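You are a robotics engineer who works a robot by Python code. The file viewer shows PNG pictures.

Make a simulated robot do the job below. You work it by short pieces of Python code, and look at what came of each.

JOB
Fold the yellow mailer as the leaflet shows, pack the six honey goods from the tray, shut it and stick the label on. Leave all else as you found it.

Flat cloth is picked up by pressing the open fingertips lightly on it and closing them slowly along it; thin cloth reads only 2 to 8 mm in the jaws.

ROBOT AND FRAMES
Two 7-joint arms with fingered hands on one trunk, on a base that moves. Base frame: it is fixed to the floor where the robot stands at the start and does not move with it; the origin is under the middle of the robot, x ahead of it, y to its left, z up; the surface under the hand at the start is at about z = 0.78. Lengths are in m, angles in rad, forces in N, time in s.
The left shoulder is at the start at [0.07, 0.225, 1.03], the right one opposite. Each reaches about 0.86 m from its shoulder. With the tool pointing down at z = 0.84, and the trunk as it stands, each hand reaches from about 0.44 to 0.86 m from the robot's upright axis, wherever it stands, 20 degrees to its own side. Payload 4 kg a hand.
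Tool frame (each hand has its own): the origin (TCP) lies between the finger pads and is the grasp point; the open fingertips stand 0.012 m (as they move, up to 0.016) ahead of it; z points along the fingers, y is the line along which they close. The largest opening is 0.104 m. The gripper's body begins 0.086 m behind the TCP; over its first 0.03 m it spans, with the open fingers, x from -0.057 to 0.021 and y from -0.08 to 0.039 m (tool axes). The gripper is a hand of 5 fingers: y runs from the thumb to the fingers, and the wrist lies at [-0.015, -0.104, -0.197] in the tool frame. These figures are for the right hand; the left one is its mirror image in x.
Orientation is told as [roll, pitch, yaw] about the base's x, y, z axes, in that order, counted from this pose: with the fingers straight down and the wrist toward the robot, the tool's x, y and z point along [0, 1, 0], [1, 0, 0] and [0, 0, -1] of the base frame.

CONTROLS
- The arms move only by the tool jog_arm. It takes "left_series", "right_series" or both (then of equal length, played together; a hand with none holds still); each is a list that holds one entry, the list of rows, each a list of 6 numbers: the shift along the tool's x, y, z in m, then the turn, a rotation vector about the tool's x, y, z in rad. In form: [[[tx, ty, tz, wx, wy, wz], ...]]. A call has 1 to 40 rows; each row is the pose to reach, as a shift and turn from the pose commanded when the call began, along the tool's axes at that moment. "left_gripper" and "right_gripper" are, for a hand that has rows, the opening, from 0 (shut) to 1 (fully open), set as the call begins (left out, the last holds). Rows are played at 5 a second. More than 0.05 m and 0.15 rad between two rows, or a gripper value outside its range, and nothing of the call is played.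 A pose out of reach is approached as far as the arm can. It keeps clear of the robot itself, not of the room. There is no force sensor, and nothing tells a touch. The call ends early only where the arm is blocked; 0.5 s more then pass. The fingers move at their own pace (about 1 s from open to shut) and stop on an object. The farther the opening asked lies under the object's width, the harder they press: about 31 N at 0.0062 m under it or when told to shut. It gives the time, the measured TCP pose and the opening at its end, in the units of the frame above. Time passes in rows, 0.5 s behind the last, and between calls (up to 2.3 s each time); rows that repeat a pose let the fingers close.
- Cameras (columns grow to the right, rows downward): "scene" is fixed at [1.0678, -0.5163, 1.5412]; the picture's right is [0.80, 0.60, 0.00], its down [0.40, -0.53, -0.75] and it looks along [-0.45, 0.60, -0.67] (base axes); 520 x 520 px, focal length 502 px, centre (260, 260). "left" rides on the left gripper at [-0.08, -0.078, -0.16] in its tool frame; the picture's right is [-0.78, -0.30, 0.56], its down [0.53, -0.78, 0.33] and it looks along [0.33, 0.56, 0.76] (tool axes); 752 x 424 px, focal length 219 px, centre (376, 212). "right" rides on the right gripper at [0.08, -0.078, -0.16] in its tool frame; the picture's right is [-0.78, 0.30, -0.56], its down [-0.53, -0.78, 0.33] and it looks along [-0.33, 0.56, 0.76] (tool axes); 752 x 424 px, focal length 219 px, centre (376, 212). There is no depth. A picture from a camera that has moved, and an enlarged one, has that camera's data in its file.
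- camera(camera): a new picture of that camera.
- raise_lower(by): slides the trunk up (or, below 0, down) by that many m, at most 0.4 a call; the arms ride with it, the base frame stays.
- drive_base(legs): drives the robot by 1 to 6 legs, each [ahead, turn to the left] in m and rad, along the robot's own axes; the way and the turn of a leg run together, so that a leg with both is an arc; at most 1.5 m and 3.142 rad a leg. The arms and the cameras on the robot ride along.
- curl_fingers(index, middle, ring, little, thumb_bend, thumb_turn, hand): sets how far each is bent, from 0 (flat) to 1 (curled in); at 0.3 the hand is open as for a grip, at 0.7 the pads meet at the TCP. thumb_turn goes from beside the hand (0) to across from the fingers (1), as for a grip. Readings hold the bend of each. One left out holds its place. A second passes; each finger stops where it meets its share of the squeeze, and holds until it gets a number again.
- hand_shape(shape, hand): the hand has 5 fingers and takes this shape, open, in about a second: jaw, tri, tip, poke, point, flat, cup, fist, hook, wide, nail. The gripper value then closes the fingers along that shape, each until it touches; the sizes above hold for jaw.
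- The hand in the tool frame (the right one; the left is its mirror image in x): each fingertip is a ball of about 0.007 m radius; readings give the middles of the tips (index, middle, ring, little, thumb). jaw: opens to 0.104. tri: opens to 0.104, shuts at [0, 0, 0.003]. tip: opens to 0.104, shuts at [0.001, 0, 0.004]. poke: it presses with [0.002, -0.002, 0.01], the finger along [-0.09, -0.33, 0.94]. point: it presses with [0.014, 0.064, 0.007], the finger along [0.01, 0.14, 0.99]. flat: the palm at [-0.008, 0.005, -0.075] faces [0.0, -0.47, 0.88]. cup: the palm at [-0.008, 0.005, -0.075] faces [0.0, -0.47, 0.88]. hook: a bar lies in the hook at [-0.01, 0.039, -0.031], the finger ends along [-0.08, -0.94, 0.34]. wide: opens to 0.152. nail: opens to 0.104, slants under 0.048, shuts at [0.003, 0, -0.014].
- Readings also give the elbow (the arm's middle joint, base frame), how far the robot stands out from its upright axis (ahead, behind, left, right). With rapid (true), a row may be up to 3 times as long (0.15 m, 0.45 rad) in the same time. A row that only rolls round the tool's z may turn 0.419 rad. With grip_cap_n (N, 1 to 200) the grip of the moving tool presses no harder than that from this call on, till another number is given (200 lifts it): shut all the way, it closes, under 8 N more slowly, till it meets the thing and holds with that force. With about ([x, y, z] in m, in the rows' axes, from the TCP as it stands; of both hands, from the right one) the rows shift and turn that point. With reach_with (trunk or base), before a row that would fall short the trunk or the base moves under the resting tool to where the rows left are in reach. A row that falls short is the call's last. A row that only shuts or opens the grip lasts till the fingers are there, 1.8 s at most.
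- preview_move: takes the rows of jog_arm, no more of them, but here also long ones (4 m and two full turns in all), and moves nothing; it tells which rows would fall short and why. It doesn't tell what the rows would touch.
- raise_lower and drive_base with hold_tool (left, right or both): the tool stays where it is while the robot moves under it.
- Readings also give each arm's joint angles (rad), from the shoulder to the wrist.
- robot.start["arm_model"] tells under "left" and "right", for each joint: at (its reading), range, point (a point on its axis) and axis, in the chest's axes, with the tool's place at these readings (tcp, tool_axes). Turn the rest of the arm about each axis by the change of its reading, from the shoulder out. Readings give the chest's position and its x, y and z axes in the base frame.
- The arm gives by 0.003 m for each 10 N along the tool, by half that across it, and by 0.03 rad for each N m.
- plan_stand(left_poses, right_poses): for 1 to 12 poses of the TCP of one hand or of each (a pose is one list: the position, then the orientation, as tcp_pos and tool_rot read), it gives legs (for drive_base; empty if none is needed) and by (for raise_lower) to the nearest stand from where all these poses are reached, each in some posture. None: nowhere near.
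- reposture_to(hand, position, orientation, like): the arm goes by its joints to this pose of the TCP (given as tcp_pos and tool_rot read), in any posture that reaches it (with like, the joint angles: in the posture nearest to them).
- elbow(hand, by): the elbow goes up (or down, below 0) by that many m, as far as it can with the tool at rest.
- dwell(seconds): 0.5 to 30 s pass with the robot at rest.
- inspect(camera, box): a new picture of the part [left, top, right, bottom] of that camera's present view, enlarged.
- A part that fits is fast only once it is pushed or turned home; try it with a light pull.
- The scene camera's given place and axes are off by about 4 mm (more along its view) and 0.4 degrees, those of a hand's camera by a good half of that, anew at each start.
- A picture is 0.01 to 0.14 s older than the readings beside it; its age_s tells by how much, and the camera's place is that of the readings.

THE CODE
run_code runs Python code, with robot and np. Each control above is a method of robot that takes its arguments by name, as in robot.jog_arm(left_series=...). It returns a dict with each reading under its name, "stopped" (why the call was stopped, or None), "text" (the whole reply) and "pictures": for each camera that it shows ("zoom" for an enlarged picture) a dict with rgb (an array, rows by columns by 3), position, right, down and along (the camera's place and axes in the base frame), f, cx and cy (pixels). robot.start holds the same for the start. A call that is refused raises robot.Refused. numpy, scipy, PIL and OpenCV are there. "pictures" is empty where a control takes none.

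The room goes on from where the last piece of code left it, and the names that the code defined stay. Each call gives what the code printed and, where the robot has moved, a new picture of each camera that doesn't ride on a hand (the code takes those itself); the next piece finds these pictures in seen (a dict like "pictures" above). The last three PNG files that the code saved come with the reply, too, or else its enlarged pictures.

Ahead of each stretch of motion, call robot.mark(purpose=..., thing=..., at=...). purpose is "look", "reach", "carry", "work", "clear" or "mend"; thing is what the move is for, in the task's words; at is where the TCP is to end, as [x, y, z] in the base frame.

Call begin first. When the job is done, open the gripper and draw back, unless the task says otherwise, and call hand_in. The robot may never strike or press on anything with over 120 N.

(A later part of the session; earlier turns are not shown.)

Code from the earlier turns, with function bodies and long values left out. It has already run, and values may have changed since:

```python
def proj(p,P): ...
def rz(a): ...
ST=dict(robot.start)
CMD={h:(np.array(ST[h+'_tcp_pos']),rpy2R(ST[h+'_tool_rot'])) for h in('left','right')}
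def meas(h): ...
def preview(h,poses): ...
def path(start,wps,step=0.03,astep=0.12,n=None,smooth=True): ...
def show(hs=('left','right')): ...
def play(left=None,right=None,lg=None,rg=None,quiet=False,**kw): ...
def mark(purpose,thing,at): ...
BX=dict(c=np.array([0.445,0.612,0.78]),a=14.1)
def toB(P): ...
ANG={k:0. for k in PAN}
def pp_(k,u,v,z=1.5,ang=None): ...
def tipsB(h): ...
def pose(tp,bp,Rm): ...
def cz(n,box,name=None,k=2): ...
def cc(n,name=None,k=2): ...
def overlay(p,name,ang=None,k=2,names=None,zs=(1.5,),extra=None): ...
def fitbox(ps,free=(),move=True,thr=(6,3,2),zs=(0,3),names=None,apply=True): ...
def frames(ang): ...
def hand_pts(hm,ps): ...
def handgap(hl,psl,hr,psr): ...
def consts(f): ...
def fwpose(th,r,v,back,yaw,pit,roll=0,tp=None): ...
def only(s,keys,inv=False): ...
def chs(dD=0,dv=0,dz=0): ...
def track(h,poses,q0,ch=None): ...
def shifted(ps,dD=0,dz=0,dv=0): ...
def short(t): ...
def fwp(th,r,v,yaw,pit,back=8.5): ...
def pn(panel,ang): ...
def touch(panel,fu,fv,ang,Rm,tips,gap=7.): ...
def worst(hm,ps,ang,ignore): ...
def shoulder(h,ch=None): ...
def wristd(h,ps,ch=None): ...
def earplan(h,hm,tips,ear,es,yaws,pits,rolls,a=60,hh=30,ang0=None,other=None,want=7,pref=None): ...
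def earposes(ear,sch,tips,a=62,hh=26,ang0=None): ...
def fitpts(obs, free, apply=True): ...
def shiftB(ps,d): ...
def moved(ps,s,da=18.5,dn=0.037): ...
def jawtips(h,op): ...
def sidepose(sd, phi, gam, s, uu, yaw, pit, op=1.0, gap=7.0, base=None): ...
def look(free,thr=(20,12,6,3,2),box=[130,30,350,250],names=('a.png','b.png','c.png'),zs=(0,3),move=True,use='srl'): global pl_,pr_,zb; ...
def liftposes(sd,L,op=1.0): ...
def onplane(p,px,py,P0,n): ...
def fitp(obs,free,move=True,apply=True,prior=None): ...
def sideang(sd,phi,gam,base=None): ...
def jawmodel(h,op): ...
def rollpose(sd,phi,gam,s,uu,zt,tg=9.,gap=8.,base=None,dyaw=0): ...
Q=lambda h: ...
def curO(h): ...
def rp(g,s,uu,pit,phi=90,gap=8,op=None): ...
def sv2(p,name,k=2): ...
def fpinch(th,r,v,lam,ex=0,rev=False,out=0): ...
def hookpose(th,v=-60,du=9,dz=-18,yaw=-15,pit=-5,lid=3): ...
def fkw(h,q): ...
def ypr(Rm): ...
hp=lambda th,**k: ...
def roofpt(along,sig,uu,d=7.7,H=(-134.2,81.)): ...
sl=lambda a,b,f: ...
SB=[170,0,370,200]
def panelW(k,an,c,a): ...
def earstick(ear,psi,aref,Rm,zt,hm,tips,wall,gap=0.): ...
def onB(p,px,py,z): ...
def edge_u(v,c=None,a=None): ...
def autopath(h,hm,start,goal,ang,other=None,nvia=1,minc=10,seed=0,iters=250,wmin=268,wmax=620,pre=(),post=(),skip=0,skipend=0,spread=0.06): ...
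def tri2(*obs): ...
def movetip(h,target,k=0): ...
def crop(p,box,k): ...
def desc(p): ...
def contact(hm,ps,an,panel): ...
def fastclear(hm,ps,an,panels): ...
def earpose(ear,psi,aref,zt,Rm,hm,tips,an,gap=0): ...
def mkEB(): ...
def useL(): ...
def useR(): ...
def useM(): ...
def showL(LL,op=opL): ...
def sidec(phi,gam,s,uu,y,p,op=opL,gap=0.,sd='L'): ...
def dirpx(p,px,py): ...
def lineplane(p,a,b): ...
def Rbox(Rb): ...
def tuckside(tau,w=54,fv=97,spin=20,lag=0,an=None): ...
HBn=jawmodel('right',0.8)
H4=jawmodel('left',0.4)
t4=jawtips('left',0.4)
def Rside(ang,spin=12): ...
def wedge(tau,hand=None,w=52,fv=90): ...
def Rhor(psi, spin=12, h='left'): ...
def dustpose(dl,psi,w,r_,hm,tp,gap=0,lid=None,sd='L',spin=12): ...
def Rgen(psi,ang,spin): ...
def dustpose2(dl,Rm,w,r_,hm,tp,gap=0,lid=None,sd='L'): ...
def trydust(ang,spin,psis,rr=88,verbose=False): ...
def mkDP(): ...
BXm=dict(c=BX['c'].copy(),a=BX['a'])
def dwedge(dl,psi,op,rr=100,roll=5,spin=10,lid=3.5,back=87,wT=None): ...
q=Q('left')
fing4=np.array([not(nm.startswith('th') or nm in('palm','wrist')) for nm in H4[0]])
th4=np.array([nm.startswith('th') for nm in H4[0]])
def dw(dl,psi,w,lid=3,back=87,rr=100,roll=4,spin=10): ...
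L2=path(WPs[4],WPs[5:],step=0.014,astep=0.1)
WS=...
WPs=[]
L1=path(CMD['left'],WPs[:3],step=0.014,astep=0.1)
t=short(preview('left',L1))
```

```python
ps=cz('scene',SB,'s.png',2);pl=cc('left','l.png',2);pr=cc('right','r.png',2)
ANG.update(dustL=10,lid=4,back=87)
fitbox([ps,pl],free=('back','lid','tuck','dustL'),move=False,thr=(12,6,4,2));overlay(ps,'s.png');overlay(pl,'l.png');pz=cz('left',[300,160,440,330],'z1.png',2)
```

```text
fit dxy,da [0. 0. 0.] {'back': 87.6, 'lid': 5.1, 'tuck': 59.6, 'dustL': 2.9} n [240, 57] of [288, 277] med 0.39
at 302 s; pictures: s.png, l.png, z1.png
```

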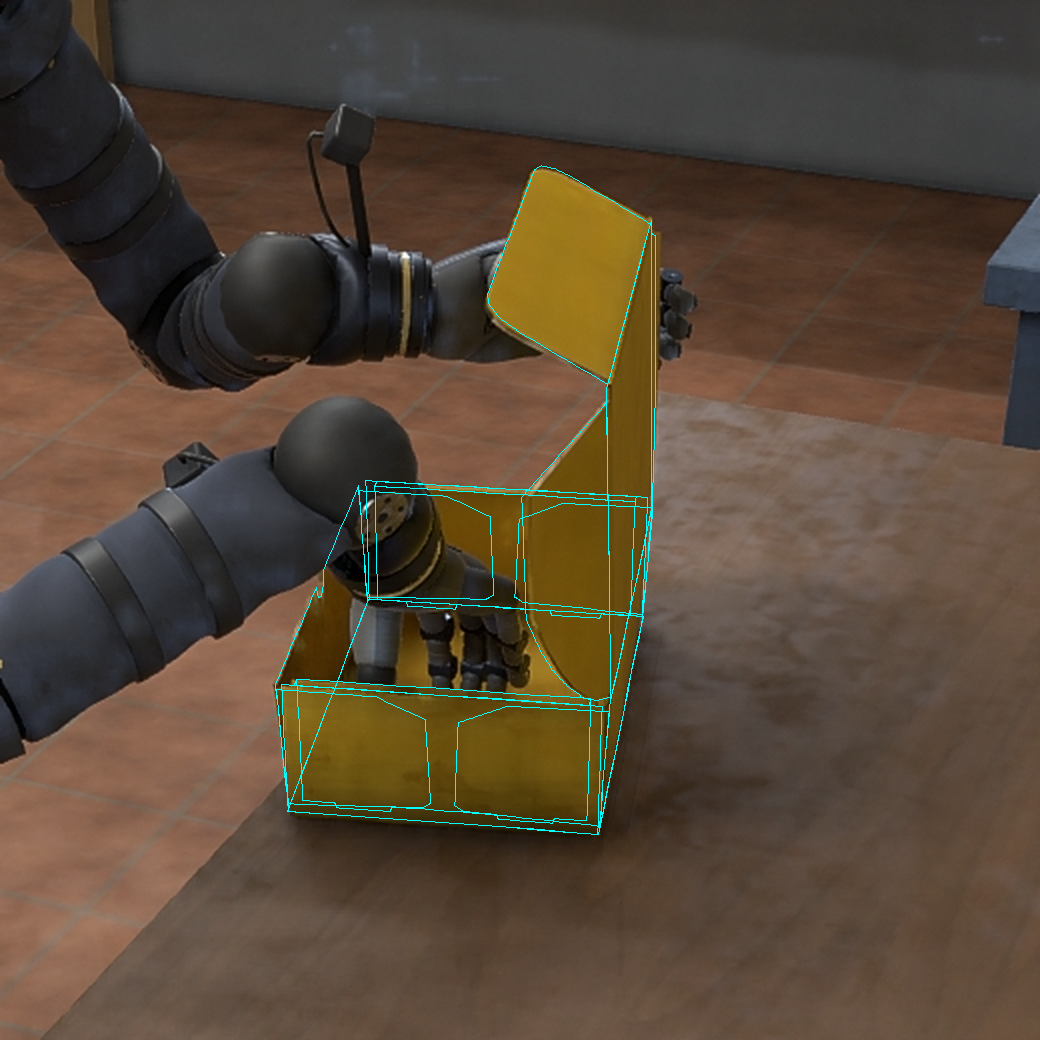

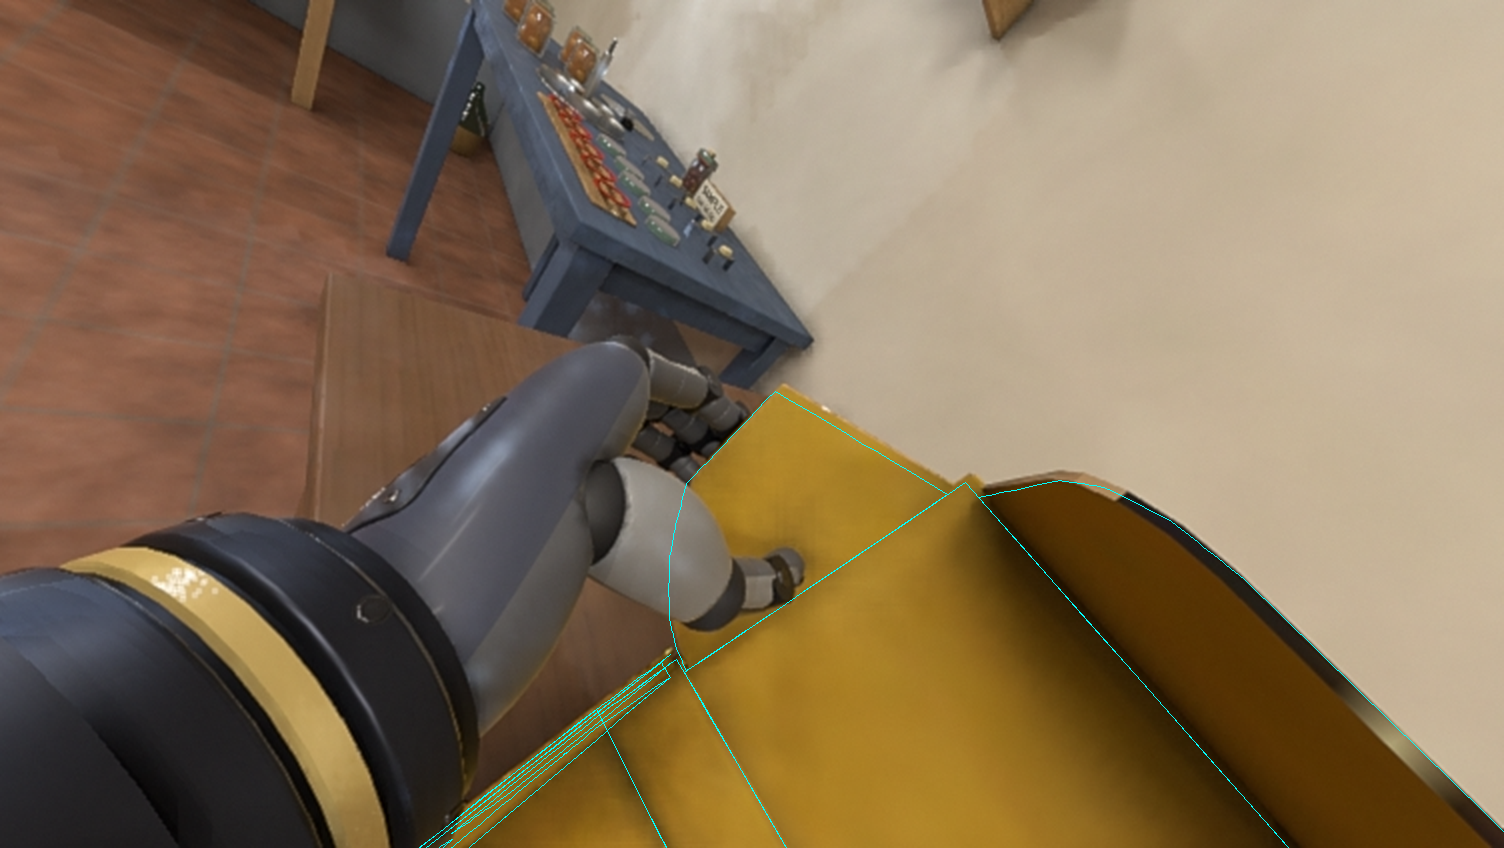

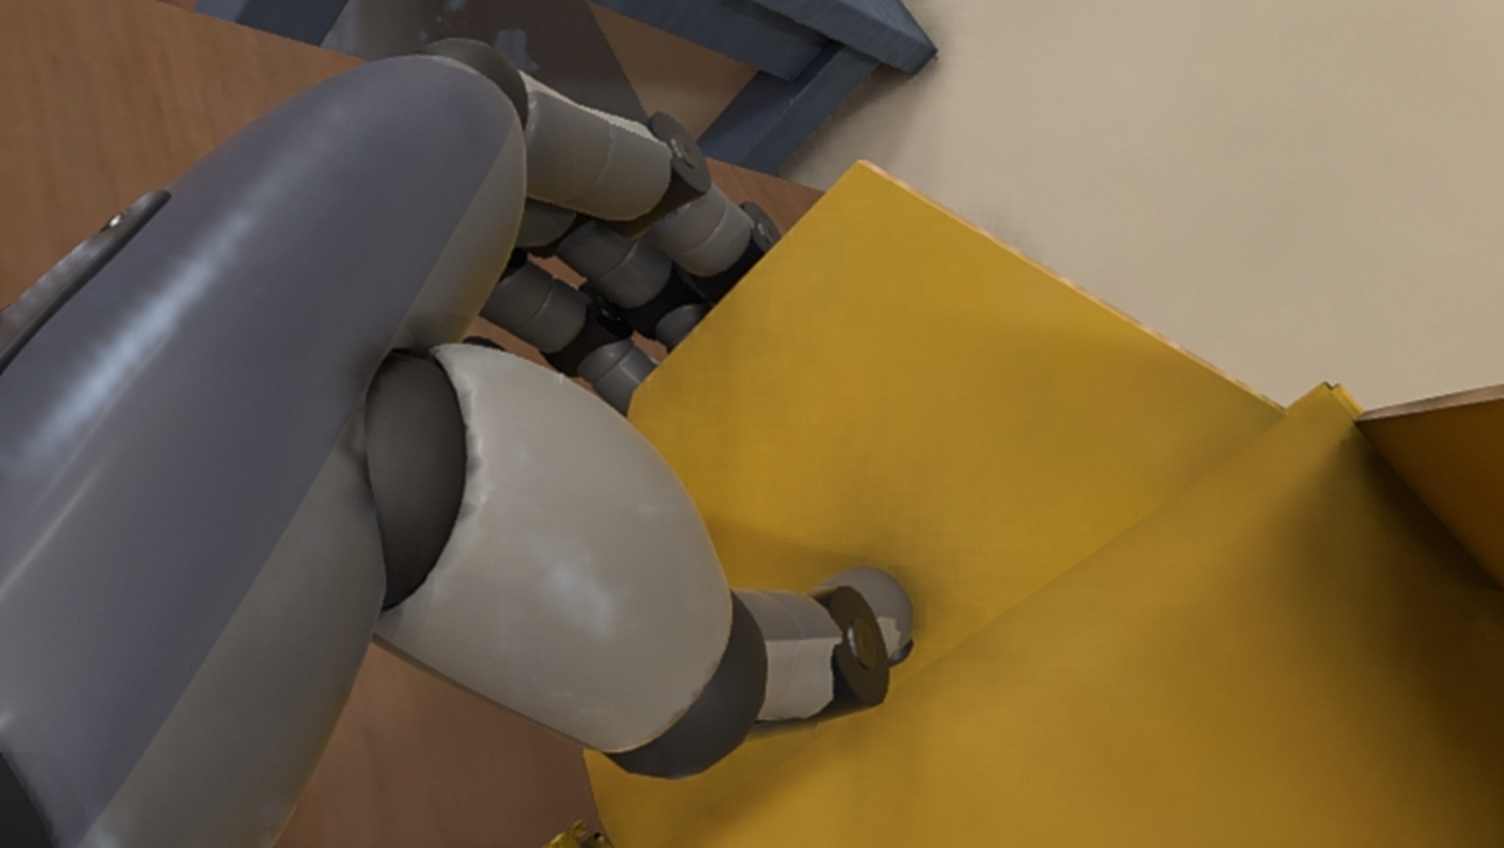

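```python
WS2=[(14,73,59,3,87.5),(28,87,59,3,87.5),(46,101,58,3,87.5)]
W2=[]
for w_ in WS2:
    p,inf=dw(*w_);W2.append(p);print(w_,toB(p[0]).round(),inf)
L1=path(CMD['left'],W2,step=0.01,astep=0.08)
t=short(preview('left',L1));print(t)
if t.startswith('every'):
    mark('work','yellow mailer: fold the left dust flap in',W2[-1][0])
    r=play(left=L1);print(tipsB('left').round(1),ST['left_bend']);show(('right',))
```

```text
(14, 73, 59, 3, 87.5) [ 84. 159. 176.] {'F': ('indexM', 76, -4), 'T': ('thumbD', 10, 12, 1), 'lid': 5, 'tuck': 66, 'wall': 63, 'B': (127, 'wrist', 'palm'), 'wd': 327}
(28, 87, 59, 3, 87.5) [ 76. 156. 176.] {'F': ('indexM', 76, -4), 'T': ('thumbD', 10, 12, 1), 'lid': 5, 'tuck': 65, 'wall': 60, 'B': (89, 'wrist', 'palm'), 'wd': 361}
(46, 101, 58, 3, 87.5) [ 65. 148. 176.] {'F': ('indexM', 76, -4), 'T': ('thumbD', 11, 16, 6), 'lid': 9, 'tuck': 62, 'wall': 54, 'B': (41, 'wrist', 'camera'), 'wd': 405}
every row is in reach
left tcp [0.1994 0.7864 0.9527] rpy [-80.   -4.1 129.9] err mm [-0.9 -0.5 -3.2] deg [0.1 0.1 0.2] gap 0.0416 q [ 0.32  0.04 -0.66  1.9   1.76  1.88 -0.7 ]
[[ 64.  175.4 179.4]
 [ 59.8 175.9 163. ]
 [ 53.4 176.8 147.4]
 [ 38.1 176.6 135.6]
 [ 71.9 120.2 169.9]] [0.54, 0.54, 0.54, 0.54, 0.53, 1.0]
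right tcp [0.2123 0.5716 0.7948] rpy [ -0.5  -0.6 102.1] err mm [-1.9  0.6 10.1] deg [ 0.7 -0.4  0.5] gap 0.0821 q [ 0.74  0.36 -0.87  1.67 -1.96  1.33  2.52]
at 304 s; pictures: scene
```

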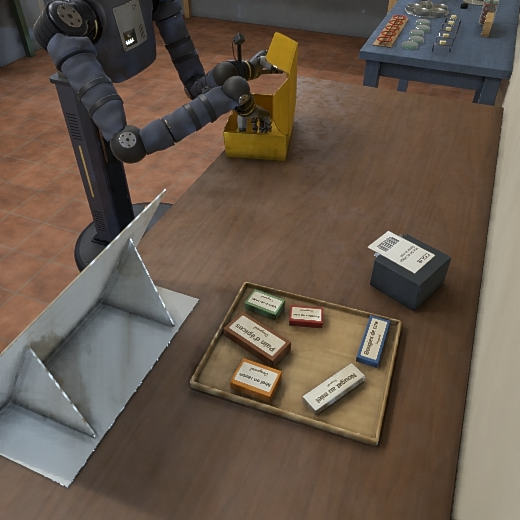

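```python
ps=cz('scene',SB,'s.png',2);pl=cc('left','l.png',2);pr=cc('right','r.png',2)
ANG.update(dustL=42,lid=4,back=87)
fitbox([ps,pl],free=('back','lid','tuck','dustL'),move=False,thr=(12,6,4,2));overlay(ps,'s.png');overlay(pl,'l.png');overlay(pr,'r.png')
```

```text
fit dxy,da [0. 0. 0.] {'back': 87.4, 'lid': 3.4, 'tuck': 61.1, 'dustL': 32.1} n [254, 83] of [305, 237] med 0.36
at 304 s; pictures: s.png, l.png, r.png
```

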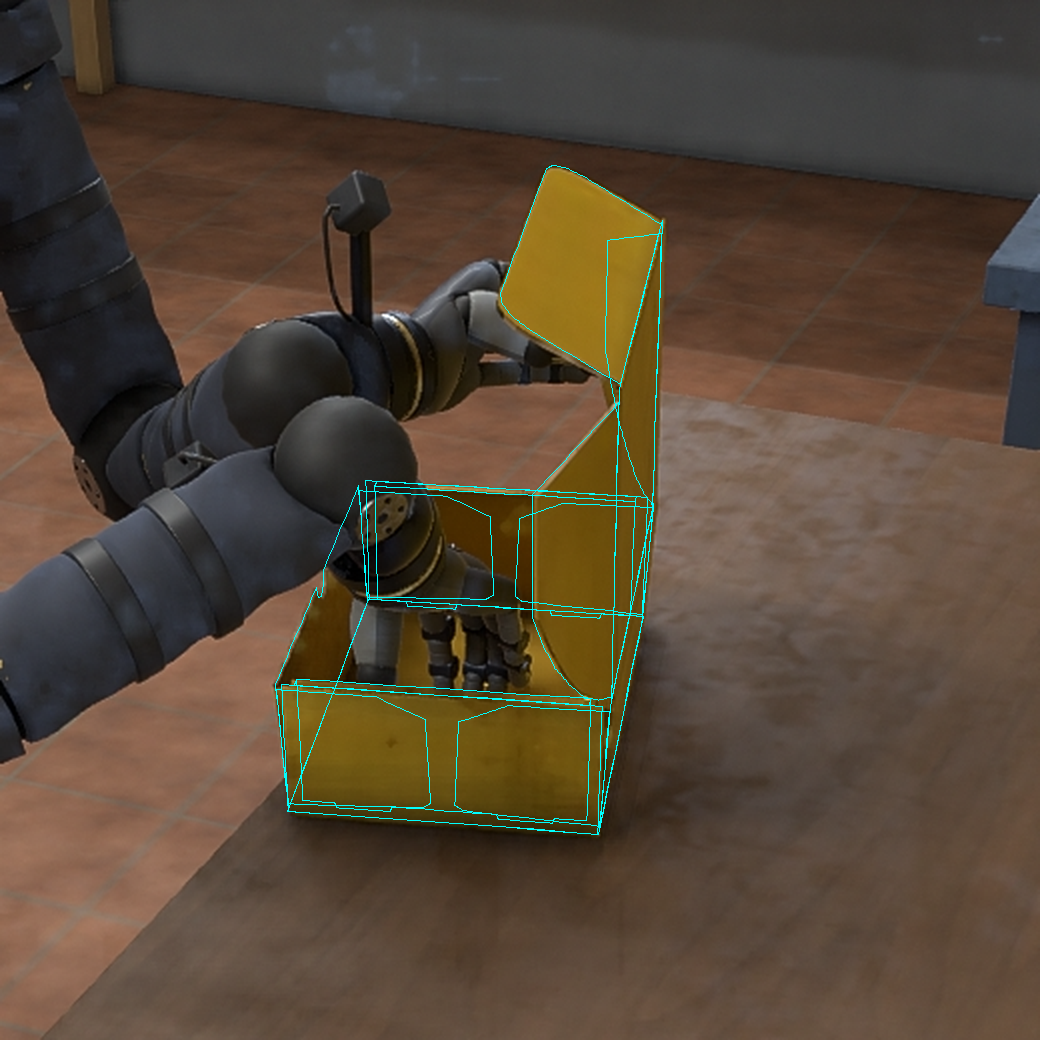

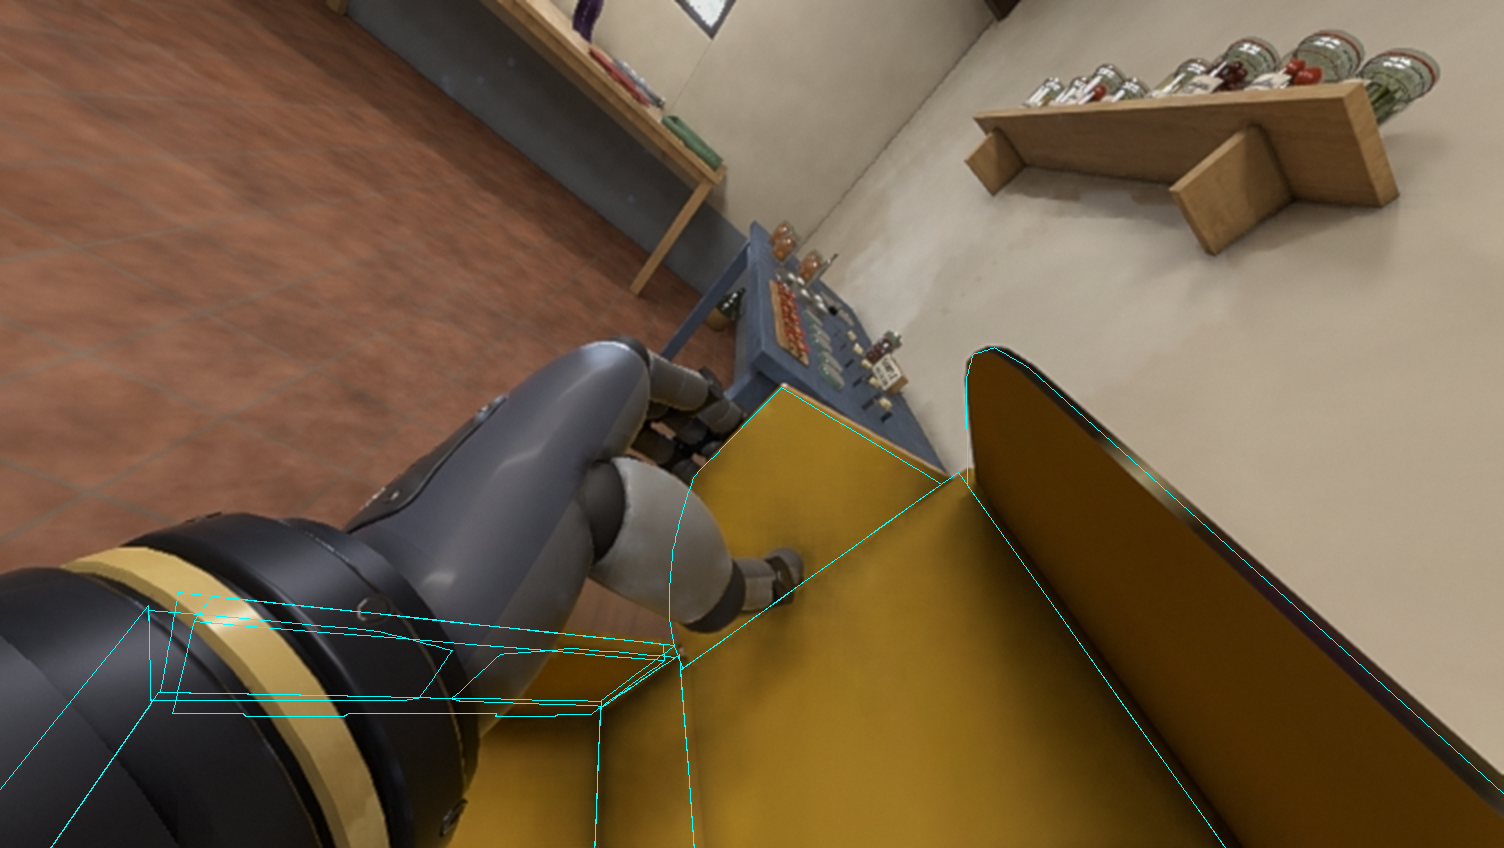

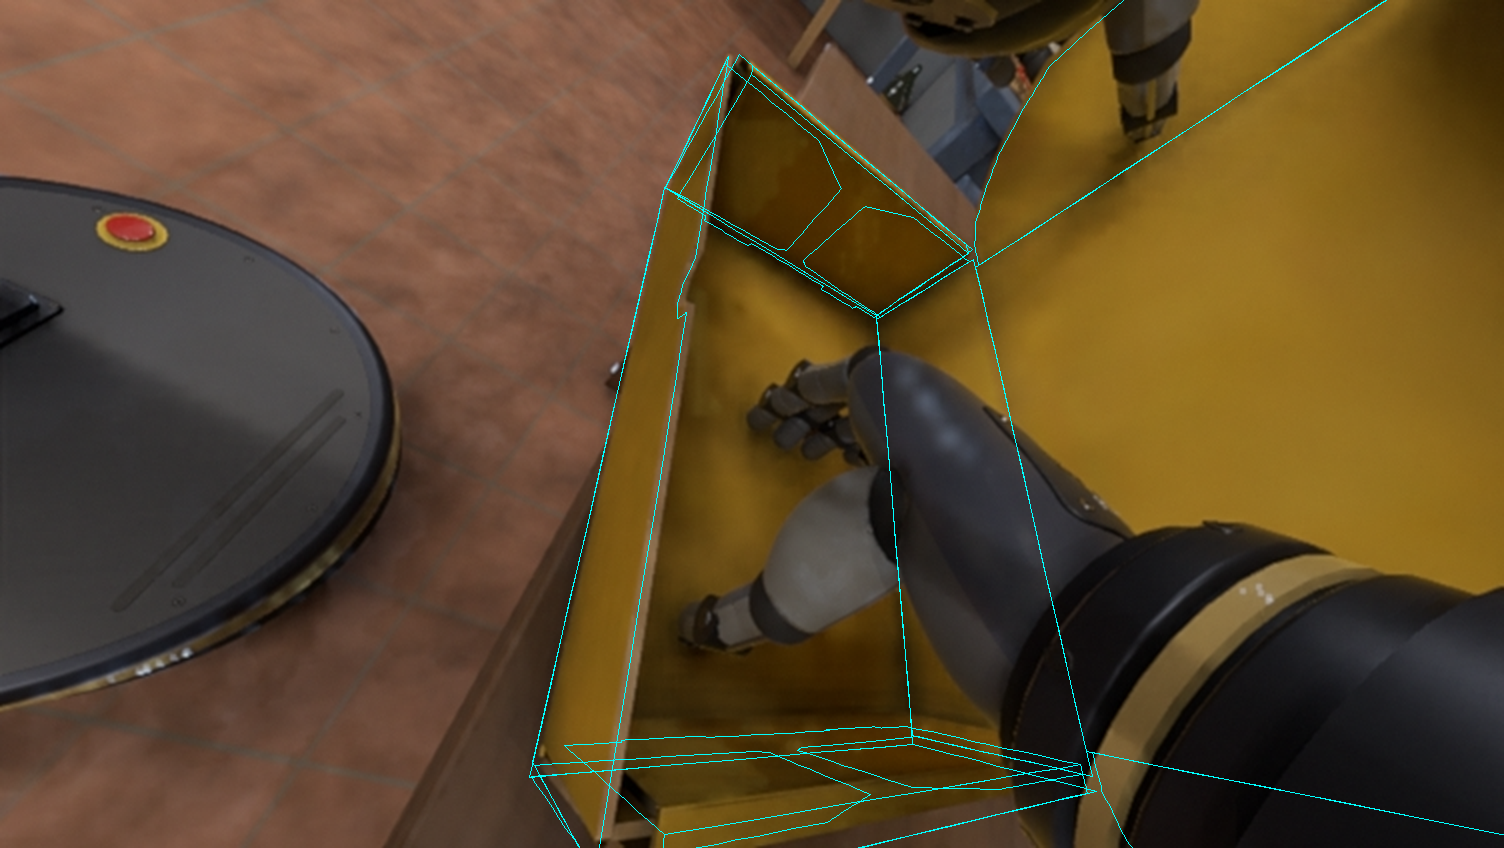

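```python
def dt(dl,psi,w,lid=3,back=87,rr=102,roll=4,spin=10):
    an=dict(ANG,dustL=dl,lid=lid,back=back);p=pose(t4[0],pp_('dustL',163.8+rr,123.4+w,-7,an),Rgen(psi,roll,spin))
    f=fastclear(H4,p,an,['dustL','lid','tuck','stripL'])
    return p,dict(F=round(f['dustL'][fing4].min()),T=round(f['dustL'][th4].min()),lid=round(f['lid'].min()),tuck=round(f['tuck'].min()),B=handgap(H4,p,HBn,meas('right'))[0])
W3=[]
for w_ in [(50,98,56,4,87),(72,93,55,4,87),(100,83,54,4,87),(125,73,53,3,86),(150,65,53,1,85),(168,60,54,0,85)]:
    p,inf=dt(*w_);W3.append(p);print(w_,toB(p[0]).round(),inf)
L2=path(CMD['left'],W3,step=0.013,astep=0.09)
t=short(preview('left',L2));print(t,len(L2))
if t.startswith('every'):
    mark('work','yellow mailer: fold the left dust flap in',W3[-1][0])
    r=play(left=L2);print(tipsB('left').round(1))
```

```text
(50, 98, 56, 4, 87) [ 52. 138. 171.] {'F': -5, 'T': 22, 'lid': 23, 'tuck': 74, 'B': 37}
(72, 93, 55, 4, 87) [ 38. 121. 171.] {'F': 0, 'T': 36, 'lid': 40, 'tuck': 80, 'B': 39}
(100, 83, 54, 4, 87) [ 28.  96. 171.] {'F': 0, 'T': 36, 'lid': 46, 'tuck': 77, 'B': 57}
(125, 73, 53, 3, 86) [ 35.  75. 173.] {'F': 0, 'T': 30, 'lid': 40, 'tuck': 73, 'B': 74}
(150, 65, 53, 1, 85) [ 53.  59. 174.] {'F': 0, 'T': 32, 'lid': 25, 'tuck': 66, 'B': 74}
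(168, 60, 54, 0, 85) [ 67.  51. 173.] {'F': 0, 'T': 38, 'lid': 11, 'tuck': 60, 'B': 74}
every row is in reach 11
left tcp [0.2478 0.7022 0.9513] rpy [-79.8  -4.2  89.1] err mm [-1.2  0.1 -2.1] deg [0.2 0.2 0.4] gap 0.041 q [ 0.26  0.26 -0.78  2.13  2.19  1.44 -0.72]
[[ 81.4  69.2 178. ]
 [ 80.7  74.7 161.7]
 [ 76.4  79.6 146. ]
 [ 64.7  89.5 134.3]
 [ 53.4  24.7 168.4]]
at 307 s; pictures: scene
```

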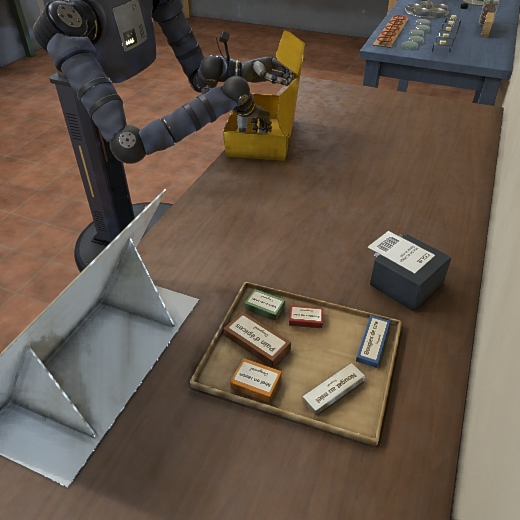

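```python
ps=cz('scene',SB,'s.png',2);pl=cc('left','l.png',2);pr=cc('right','r.png',2)
ANG.update(dustL=165,lid=1,back=85)
fitbox([ps],free=('back','lid','tuck'),move=False,thr=(12,6,4,2));overlay(ps,'s.png');overlay(pl,'l.png');overlay(pr,'r.png')
```

```text
fit dxy,da [0. 0. 0.] {'back': 85.7, 'lid': -1.6, 'tuck': 64.0} n [258] of [301] med 0.29
at 307 s; pictures: s.png, l.png, r.png
```

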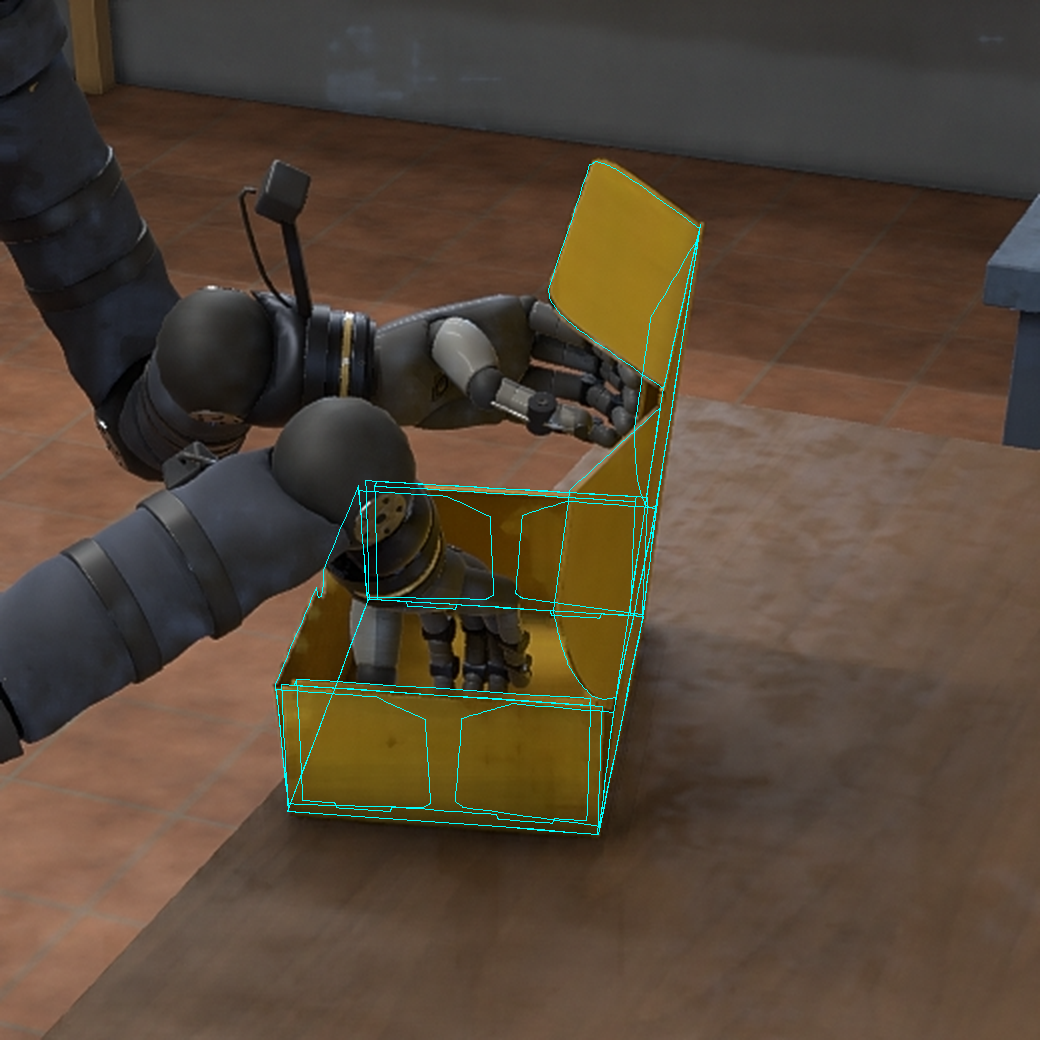

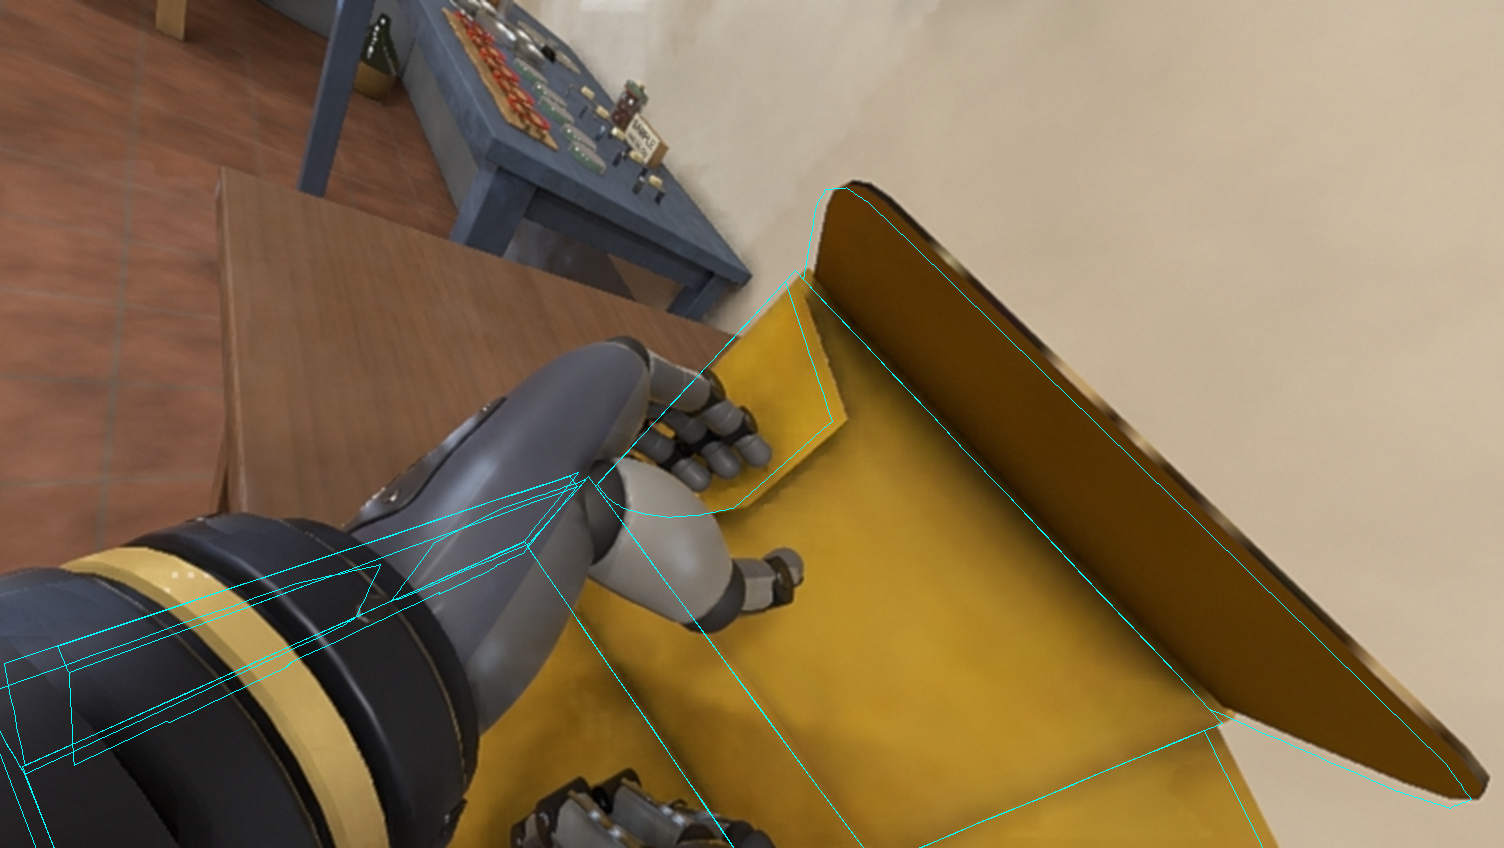

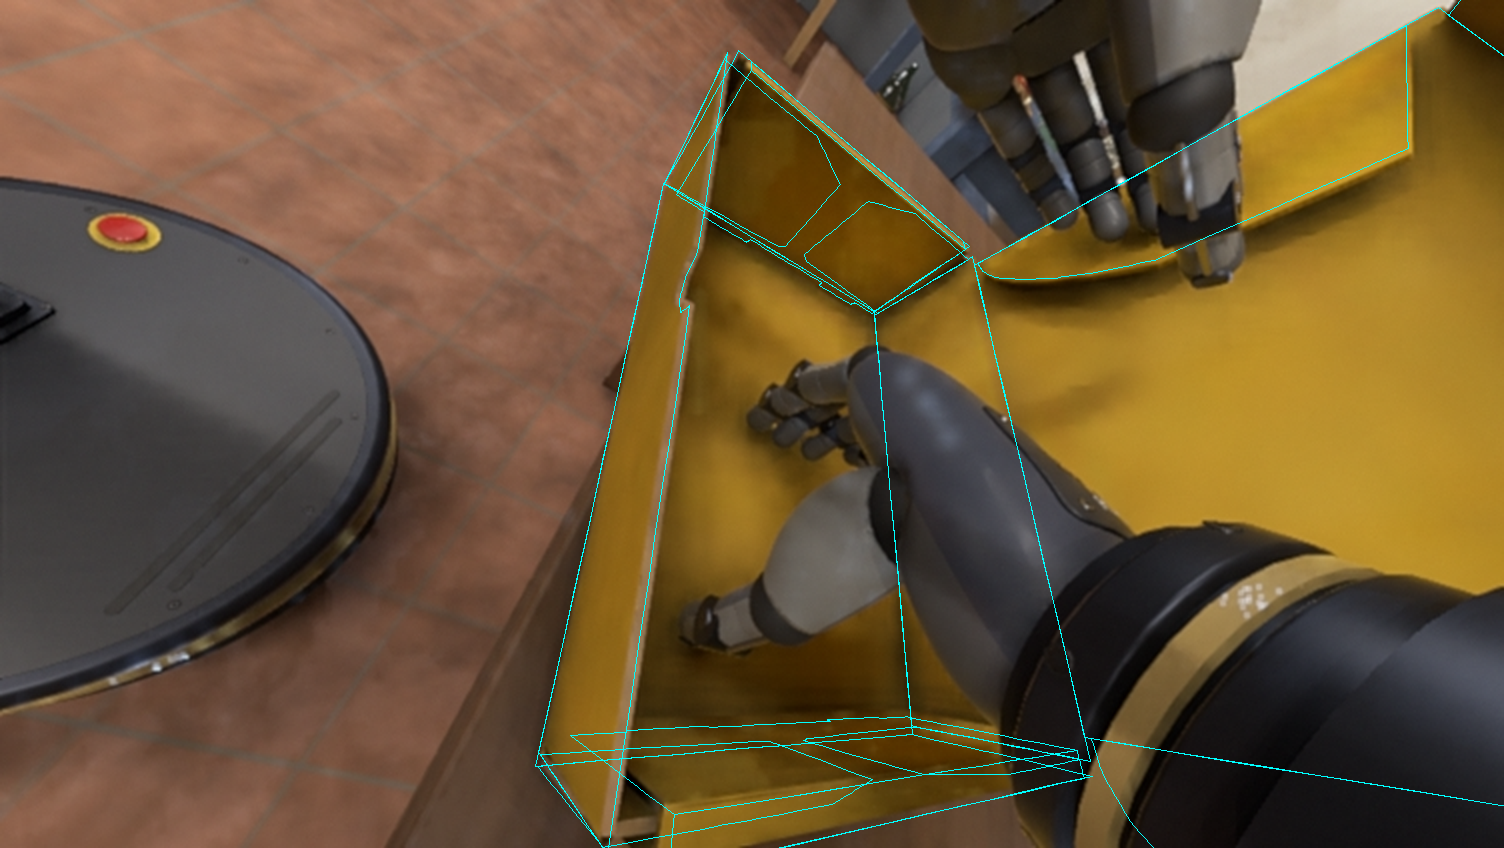

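```python
pS=cz('scene',[170,0,370,200],'a.png',1) if False else None
try:
    pS=cz('scene',SB,'a.png')
    pL=cc('left','b.png'); pR=cc('right','c.png')
except Exception as e: print('err',e)
show()
print(desc(CMD['left']),desc(CMD['right']))
print(len(W3), [desc(w) for w in W3])
```

```text
left tcp [0.2478 0.7022 0.9513] rpy [-79.8  -4.2  89.1] err mm [-1.2  0.1 -2.1] deg [0.2 0.2 0.4] gap 0.041 q [ 0.26  0.26 -0.78  2.13  2.19  1.44 -0.72]
right tcp [0.213  0.5709 0.7943] rpy [ -0.6  -1.  101.8] err mm [-1.2 -0.1  9.6] deg [ 1.1 -0.4  0.1] gap 0.082 q [ 0.74  0.36 -0.87  1.67 -1.97  1.33  2.53]
([67.0, 51.0, 173.0], [60.0, -4.0, -80.0]) ([-27.0, -48.0, 4.0], [73.0, 0.0, 0.0])
6 [([52.0, 138.0, 171.0], [98.0, -4.0, -80.0]), ([38.0, 121.0, 171.0], [93.0, -4.0, -80.0]), ([28.0, 96.0, 171.0], [83.0, -4.0, -80.0]), ([35.0, 75.0, 173.0], [73.0, -4.0, -80.0]), ([53.0, 59.0, 174.0], [65.0, -4.0, -80.0]), ([67.0, 51.0, 173.0], [60.0, -4.0, -80.0])]
at 307 s; pictures: a.png, b.png, c.png
```

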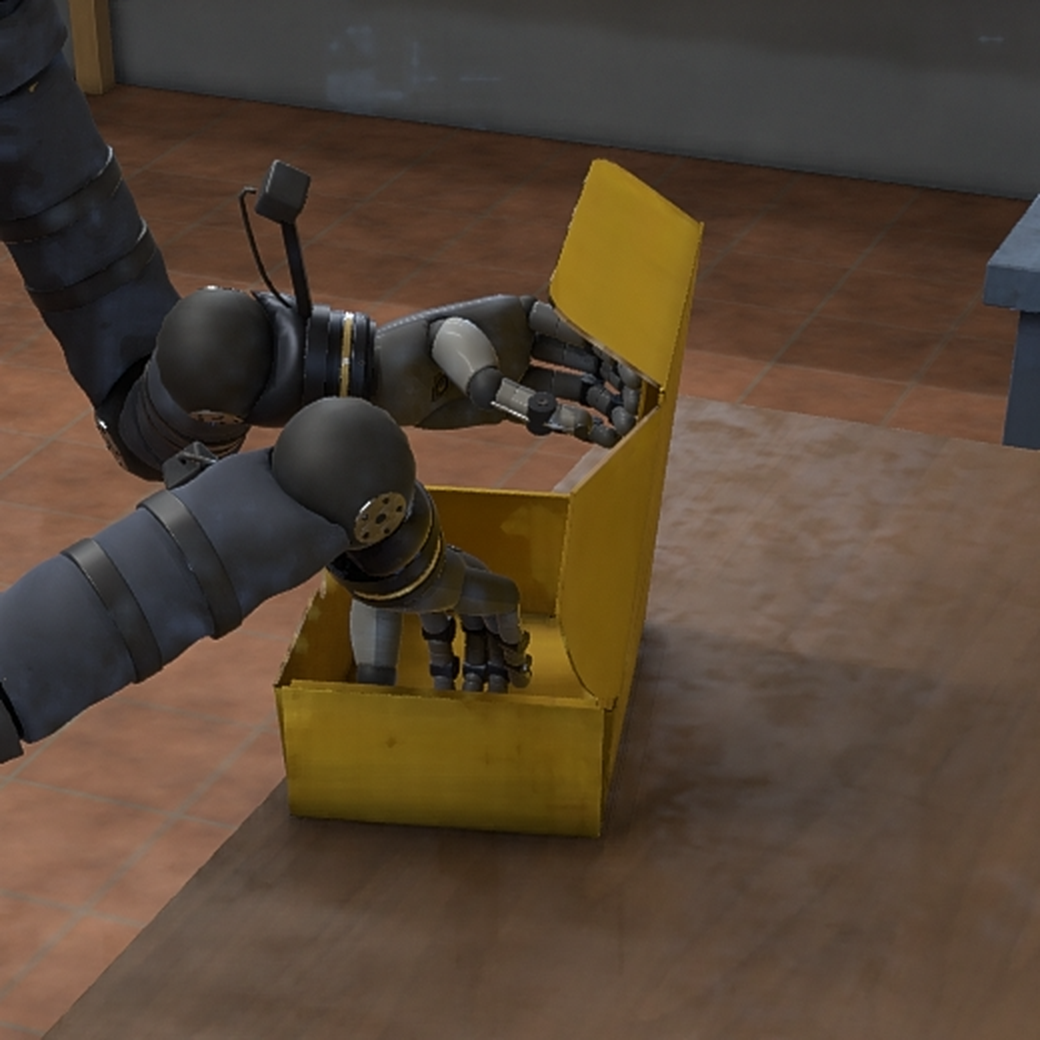

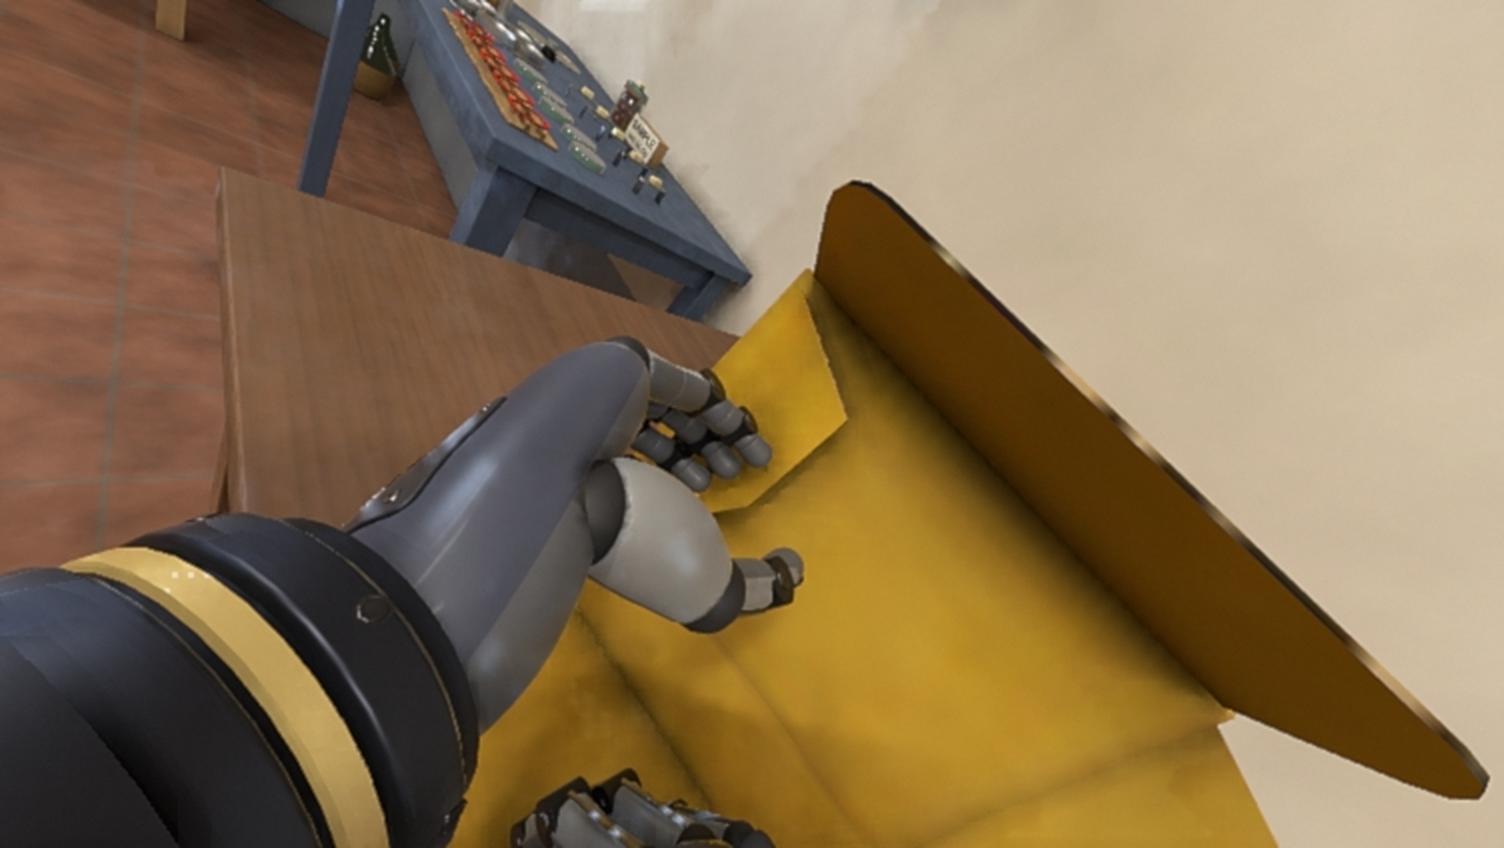

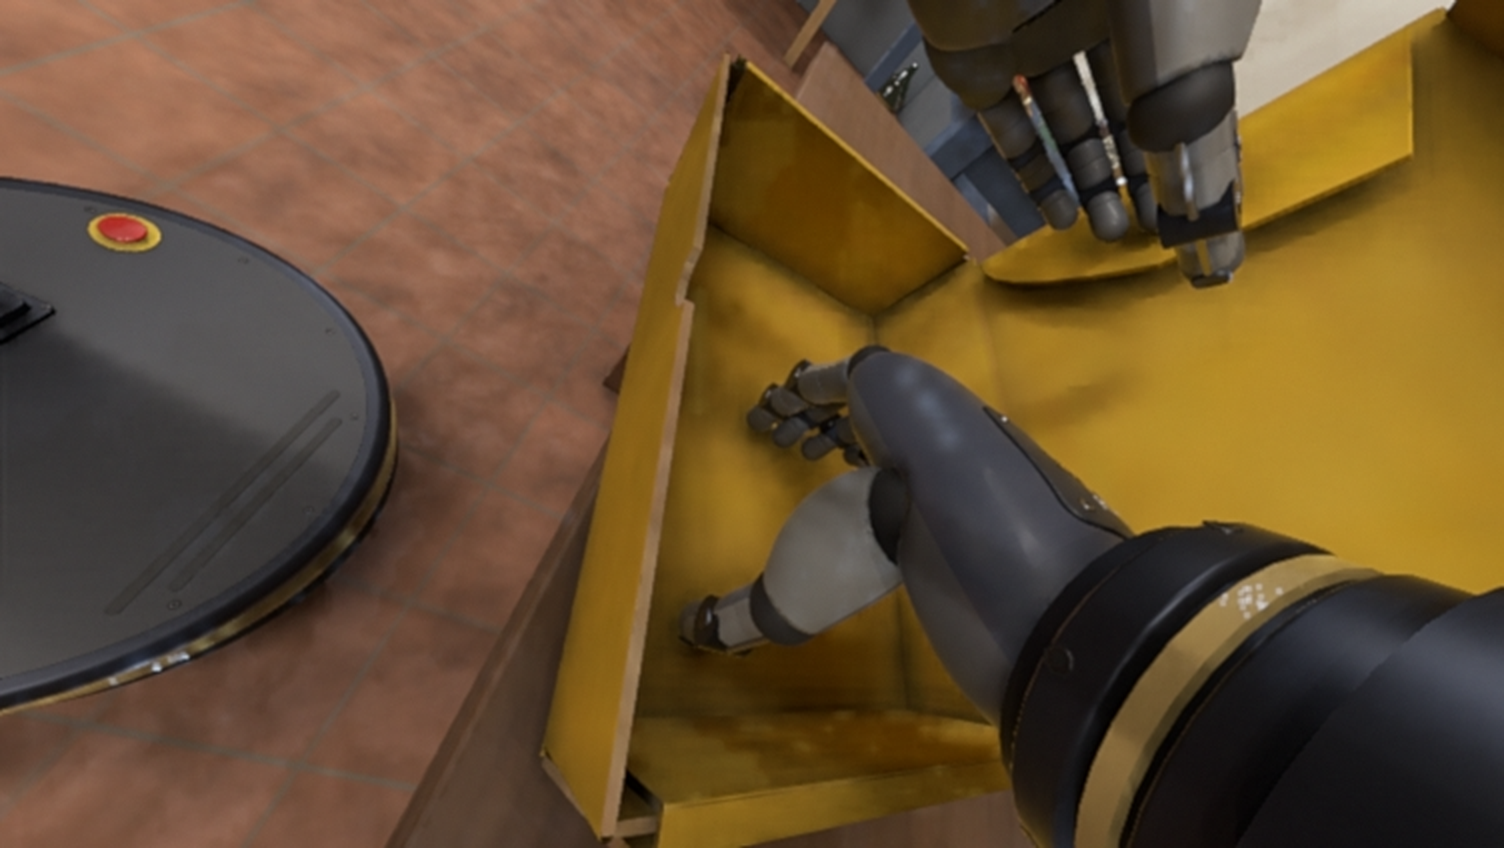

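```python
pF=cc('scene','a.png')
print(proj(pF,np.array([[0.58,-0.17,0.78],[0.97,-0.17,0.78],[0.97,0.19,0.78],[0.58,0.19,0.78]])))
pT=cz('scene',[190,190,440,440],'b.png')
print(pT['rgb'].shape,pT['f'])
```

```text
[[161.268  361.84  ]
 [348.5084 490.5132]
 [441.7506 338.5017]
 [275.5878 257.6754]]
(520, 520, 3) 1044.3
at 307 s; pictures: a.png, b.png
```

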